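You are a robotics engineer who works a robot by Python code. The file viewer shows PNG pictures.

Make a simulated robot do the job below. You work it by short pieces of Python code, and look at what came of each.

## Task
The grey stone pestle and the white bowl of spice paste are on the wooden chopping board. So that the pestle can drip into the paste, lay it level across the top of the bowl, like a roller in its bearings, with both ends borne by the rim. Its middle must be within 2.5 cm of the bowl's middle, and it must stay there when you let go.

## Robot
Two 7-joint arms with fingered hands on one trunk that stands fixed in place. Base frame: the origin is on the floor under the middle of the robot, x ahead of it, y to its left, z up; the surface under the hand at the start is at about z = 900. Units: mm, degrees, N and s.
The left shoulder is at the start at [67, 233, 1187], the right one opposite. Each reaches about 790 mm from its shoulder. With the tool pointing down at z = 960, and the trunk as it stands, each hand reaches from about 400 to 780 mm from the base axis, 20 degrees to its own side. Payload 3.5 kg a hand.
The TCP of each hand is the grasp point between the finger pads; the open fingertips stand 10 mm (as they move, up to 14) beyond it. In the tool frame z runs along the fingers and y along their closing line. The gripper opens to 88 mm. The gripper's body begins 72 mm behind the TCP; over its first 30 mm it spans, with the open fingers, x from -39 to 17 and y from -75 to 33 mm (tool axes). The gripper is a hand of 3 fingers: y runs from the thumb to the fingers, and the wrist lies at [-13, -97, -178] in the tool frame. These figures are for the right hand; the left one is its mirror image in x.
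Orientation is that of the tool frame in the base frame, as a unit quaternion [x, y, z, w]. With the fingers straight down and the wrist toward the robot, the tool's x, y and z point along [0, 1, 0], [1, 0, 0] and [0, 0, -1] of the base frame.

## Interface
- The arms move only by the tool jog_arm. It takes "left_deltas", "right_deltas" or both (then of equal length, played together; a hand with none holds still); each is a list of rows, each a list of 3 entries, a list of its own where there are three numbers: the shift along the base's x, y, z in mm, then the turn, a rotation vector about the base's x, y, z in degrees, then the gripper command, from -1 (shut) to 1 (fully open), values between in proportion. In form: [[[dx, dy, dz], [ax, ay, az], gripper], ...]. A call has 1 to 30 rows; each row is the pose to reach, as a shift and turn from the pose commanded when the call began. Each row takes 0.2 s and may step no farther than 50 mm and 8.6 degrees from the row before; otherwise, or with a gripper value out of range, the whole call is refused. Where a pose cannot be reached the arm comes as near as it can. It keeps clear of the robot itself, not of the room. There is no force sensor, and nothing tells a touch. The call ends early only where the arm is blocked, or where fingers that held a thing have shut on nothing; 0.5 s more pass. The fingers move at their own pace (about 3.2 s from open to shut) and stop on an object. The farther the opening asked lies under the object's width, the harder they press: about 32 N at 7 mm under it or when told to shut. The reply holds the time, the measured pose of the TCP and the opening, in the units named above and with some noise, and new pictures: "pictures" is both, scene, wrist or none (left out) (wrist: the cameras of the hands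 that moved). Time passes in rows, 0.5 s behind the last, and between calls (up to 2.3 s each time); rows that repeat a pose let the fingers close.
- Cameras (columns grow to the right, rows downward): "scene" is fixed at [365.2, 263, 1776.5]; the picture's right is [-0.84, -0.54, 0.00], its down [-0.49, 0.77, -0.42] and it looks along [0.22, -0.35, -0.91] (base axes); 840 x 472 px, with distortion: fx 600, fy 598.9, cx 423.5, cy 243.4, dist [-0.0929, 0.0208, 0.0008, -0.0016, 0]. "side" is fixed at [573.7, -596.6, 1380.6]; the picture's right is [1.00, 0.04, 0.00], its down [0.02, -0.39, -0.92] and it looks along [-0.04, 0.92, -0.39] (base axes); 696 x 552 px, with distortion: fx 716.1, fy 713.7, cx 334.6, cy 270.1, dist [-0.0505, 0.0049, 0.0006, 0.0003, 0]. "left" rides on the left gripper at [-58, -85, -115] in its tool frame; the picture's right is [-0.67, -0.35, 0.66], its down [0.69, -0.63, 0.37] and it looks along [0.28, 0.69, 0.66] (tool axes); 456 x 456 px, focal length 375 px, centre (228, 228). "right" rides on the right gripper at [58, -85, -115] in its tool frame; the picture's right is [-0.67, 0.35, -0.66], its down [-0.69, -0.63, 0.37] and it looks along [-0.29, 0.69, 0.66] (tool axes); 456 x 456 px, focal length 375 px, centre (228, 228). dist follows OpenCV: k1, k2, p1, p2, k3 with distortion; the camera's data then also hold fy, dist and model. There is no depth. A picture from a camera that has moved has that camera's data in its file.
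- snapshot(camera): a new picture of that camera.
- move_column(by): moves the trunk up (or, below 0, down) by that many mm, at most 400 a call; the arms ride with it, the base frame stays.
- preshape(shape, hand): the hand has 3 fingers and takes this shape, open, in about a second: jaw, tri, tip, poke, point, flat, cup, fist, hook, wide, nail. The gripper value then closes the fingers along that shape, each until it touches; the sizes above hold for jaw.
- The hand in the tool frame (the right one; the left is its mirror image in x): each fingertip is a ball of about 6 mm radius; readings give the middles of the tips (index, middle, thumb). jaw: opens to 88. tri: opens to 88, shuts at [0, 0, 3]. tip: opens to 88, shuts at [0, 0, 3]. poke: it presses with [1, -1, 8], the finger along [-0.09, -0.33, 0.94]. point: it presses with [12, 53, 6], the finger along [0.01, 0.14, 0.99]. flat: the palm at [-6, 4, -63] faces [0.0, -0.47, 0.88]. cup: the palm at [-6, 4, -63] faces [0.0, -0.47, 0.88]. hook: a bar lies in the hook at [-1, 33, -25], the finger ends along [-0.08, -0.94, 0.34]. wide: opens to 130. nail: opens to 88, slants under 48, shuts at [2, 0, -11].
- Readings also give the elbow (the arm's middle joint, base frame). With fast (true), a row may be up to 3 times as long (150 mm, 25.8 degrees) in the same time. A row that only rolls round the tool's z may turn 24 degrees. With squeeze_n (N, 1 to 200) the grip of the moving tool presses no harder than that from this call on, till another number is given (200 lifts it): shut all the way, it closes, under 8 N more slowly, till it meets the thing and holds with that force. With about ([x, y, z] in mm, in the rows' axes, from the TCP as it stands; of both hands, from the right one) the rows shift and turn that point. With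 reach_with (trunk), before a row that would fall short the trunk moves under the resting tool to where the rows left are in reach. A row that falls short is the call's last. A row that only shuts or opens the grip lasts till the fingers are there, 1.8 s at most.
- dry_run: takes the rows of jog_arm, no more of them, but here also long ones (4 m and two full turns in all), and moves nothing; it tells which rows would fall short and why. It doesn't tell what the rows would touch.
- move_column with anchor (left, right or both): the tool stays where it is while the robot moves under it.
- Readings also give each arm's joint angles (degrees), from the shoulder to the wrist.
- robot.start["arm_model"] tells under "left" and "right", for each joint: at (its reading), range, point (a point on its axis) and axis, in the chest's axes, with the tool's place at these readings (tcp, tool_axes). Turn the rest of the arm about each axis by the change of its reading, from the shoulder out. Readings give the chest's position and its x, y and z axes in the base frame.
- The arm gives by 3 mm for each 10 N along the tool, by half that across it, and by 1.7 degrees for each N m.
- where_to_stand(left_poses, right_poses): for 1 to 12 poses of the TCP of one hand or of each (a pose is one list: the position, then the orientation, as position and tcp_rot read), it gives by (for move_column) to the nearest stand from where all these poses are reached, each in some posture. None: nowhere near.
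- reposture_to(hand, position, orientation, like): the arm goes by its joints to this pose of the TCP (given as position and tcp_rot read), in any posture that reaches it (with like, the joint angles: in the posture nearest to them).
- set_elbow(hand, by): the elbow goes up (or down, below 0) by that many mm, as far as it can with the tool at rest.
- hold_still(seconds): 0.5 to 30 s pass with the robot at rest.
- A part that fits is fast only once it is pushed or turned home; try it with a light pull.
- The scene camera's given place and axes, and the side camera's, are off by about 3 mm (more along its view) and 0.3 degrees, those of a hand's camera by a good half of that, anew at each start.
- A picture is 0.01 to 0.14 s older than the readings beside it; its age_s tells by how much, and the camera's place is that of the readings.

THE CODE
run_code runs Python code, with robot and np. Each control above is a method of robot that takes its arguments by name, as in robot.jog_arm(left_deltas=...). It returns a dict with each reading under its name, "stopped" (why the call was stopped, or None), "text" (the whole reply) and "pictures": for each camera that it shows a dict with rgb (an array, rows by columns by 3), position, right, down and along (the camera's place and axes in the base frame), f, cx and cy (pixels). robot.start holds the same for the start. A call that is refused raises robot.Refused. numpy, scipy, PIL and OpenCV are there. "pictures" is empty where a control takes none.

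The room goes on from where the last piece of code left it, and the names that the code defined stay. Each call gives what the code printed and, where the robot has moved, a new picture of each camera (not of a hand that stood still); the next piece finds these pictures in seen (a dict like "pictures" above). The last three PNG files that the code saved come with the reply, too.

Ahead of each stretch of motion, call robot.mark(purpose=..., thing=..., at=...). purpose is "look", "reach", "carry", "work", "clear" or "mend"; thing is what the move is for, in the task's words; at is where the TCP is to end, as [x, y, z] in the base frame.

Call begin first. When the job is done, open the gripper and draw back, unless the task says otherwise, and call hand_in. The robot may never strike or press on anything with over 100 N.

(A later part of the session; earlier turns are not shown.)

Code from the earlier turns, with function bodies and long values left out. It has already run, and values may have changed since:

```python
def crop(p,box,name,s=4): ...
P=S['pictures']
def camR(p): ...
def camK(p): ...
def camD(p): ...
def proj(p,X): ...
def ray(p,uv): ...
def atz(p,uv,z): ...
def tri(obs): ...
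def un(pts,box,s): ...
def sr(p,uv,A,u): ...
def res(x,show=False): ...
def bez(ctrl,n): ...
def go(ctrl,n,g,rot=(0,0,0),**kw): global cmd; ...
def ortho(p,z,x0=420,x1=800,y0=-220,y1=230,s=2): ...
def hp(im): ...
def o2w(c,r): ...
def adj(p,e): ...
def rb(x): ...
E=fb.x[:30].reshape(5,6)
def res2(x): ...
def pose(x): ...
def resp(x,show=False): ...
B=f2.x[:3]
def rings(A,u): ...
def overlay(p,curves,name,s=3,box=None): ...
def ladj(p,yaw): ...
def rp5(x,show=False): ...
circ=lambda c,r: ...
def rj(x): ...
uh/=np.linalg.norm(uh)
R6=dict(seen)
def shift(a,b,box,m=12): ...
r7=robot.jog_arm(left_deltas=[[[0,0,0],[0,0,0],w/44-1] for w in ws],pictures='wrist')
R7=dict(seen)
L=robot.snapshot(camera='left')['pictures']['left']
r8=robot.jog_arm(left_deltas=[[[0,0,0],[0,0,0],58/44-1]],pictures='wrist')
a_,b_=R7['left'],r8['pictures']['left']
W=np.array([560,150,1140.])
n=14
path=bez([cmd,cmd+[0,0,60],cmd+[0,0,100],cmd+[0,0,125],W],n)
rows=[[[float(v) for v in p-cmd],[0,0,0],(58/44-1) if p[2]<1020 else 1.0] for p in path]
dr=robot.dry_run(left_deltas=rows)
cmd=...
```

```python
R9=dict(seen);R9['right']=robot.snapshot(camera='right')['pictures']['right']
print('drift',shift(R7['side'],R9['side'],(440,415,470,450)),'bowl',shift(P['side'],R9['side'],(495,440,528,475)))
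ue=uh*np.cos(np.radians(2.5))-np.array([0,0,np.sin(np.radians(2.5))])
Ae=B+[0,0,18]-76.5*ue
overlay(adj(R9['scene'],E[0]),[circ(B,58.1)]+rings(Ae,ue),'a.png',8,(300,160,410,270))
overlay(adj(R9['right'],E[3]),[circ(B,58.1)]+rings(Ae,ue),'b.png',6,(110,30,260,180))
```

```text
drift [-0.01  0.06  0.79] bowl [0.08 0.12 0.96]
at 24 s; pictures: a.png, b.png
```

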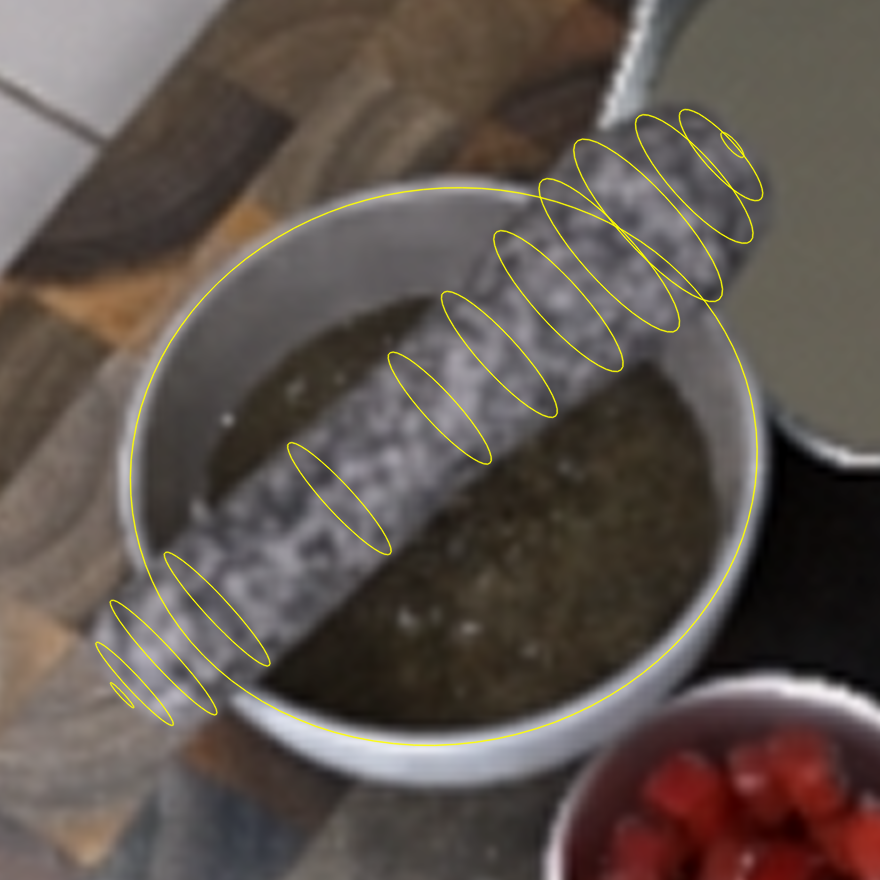

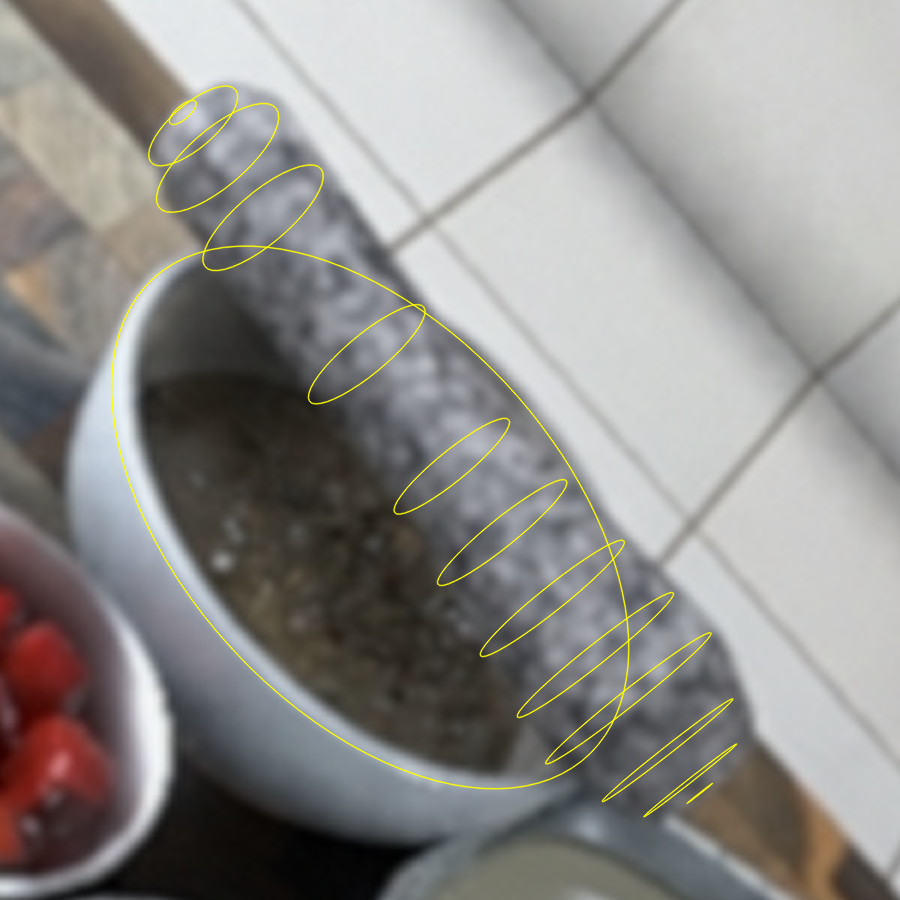

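Request:
hand_in()

```text
Handed in.
```

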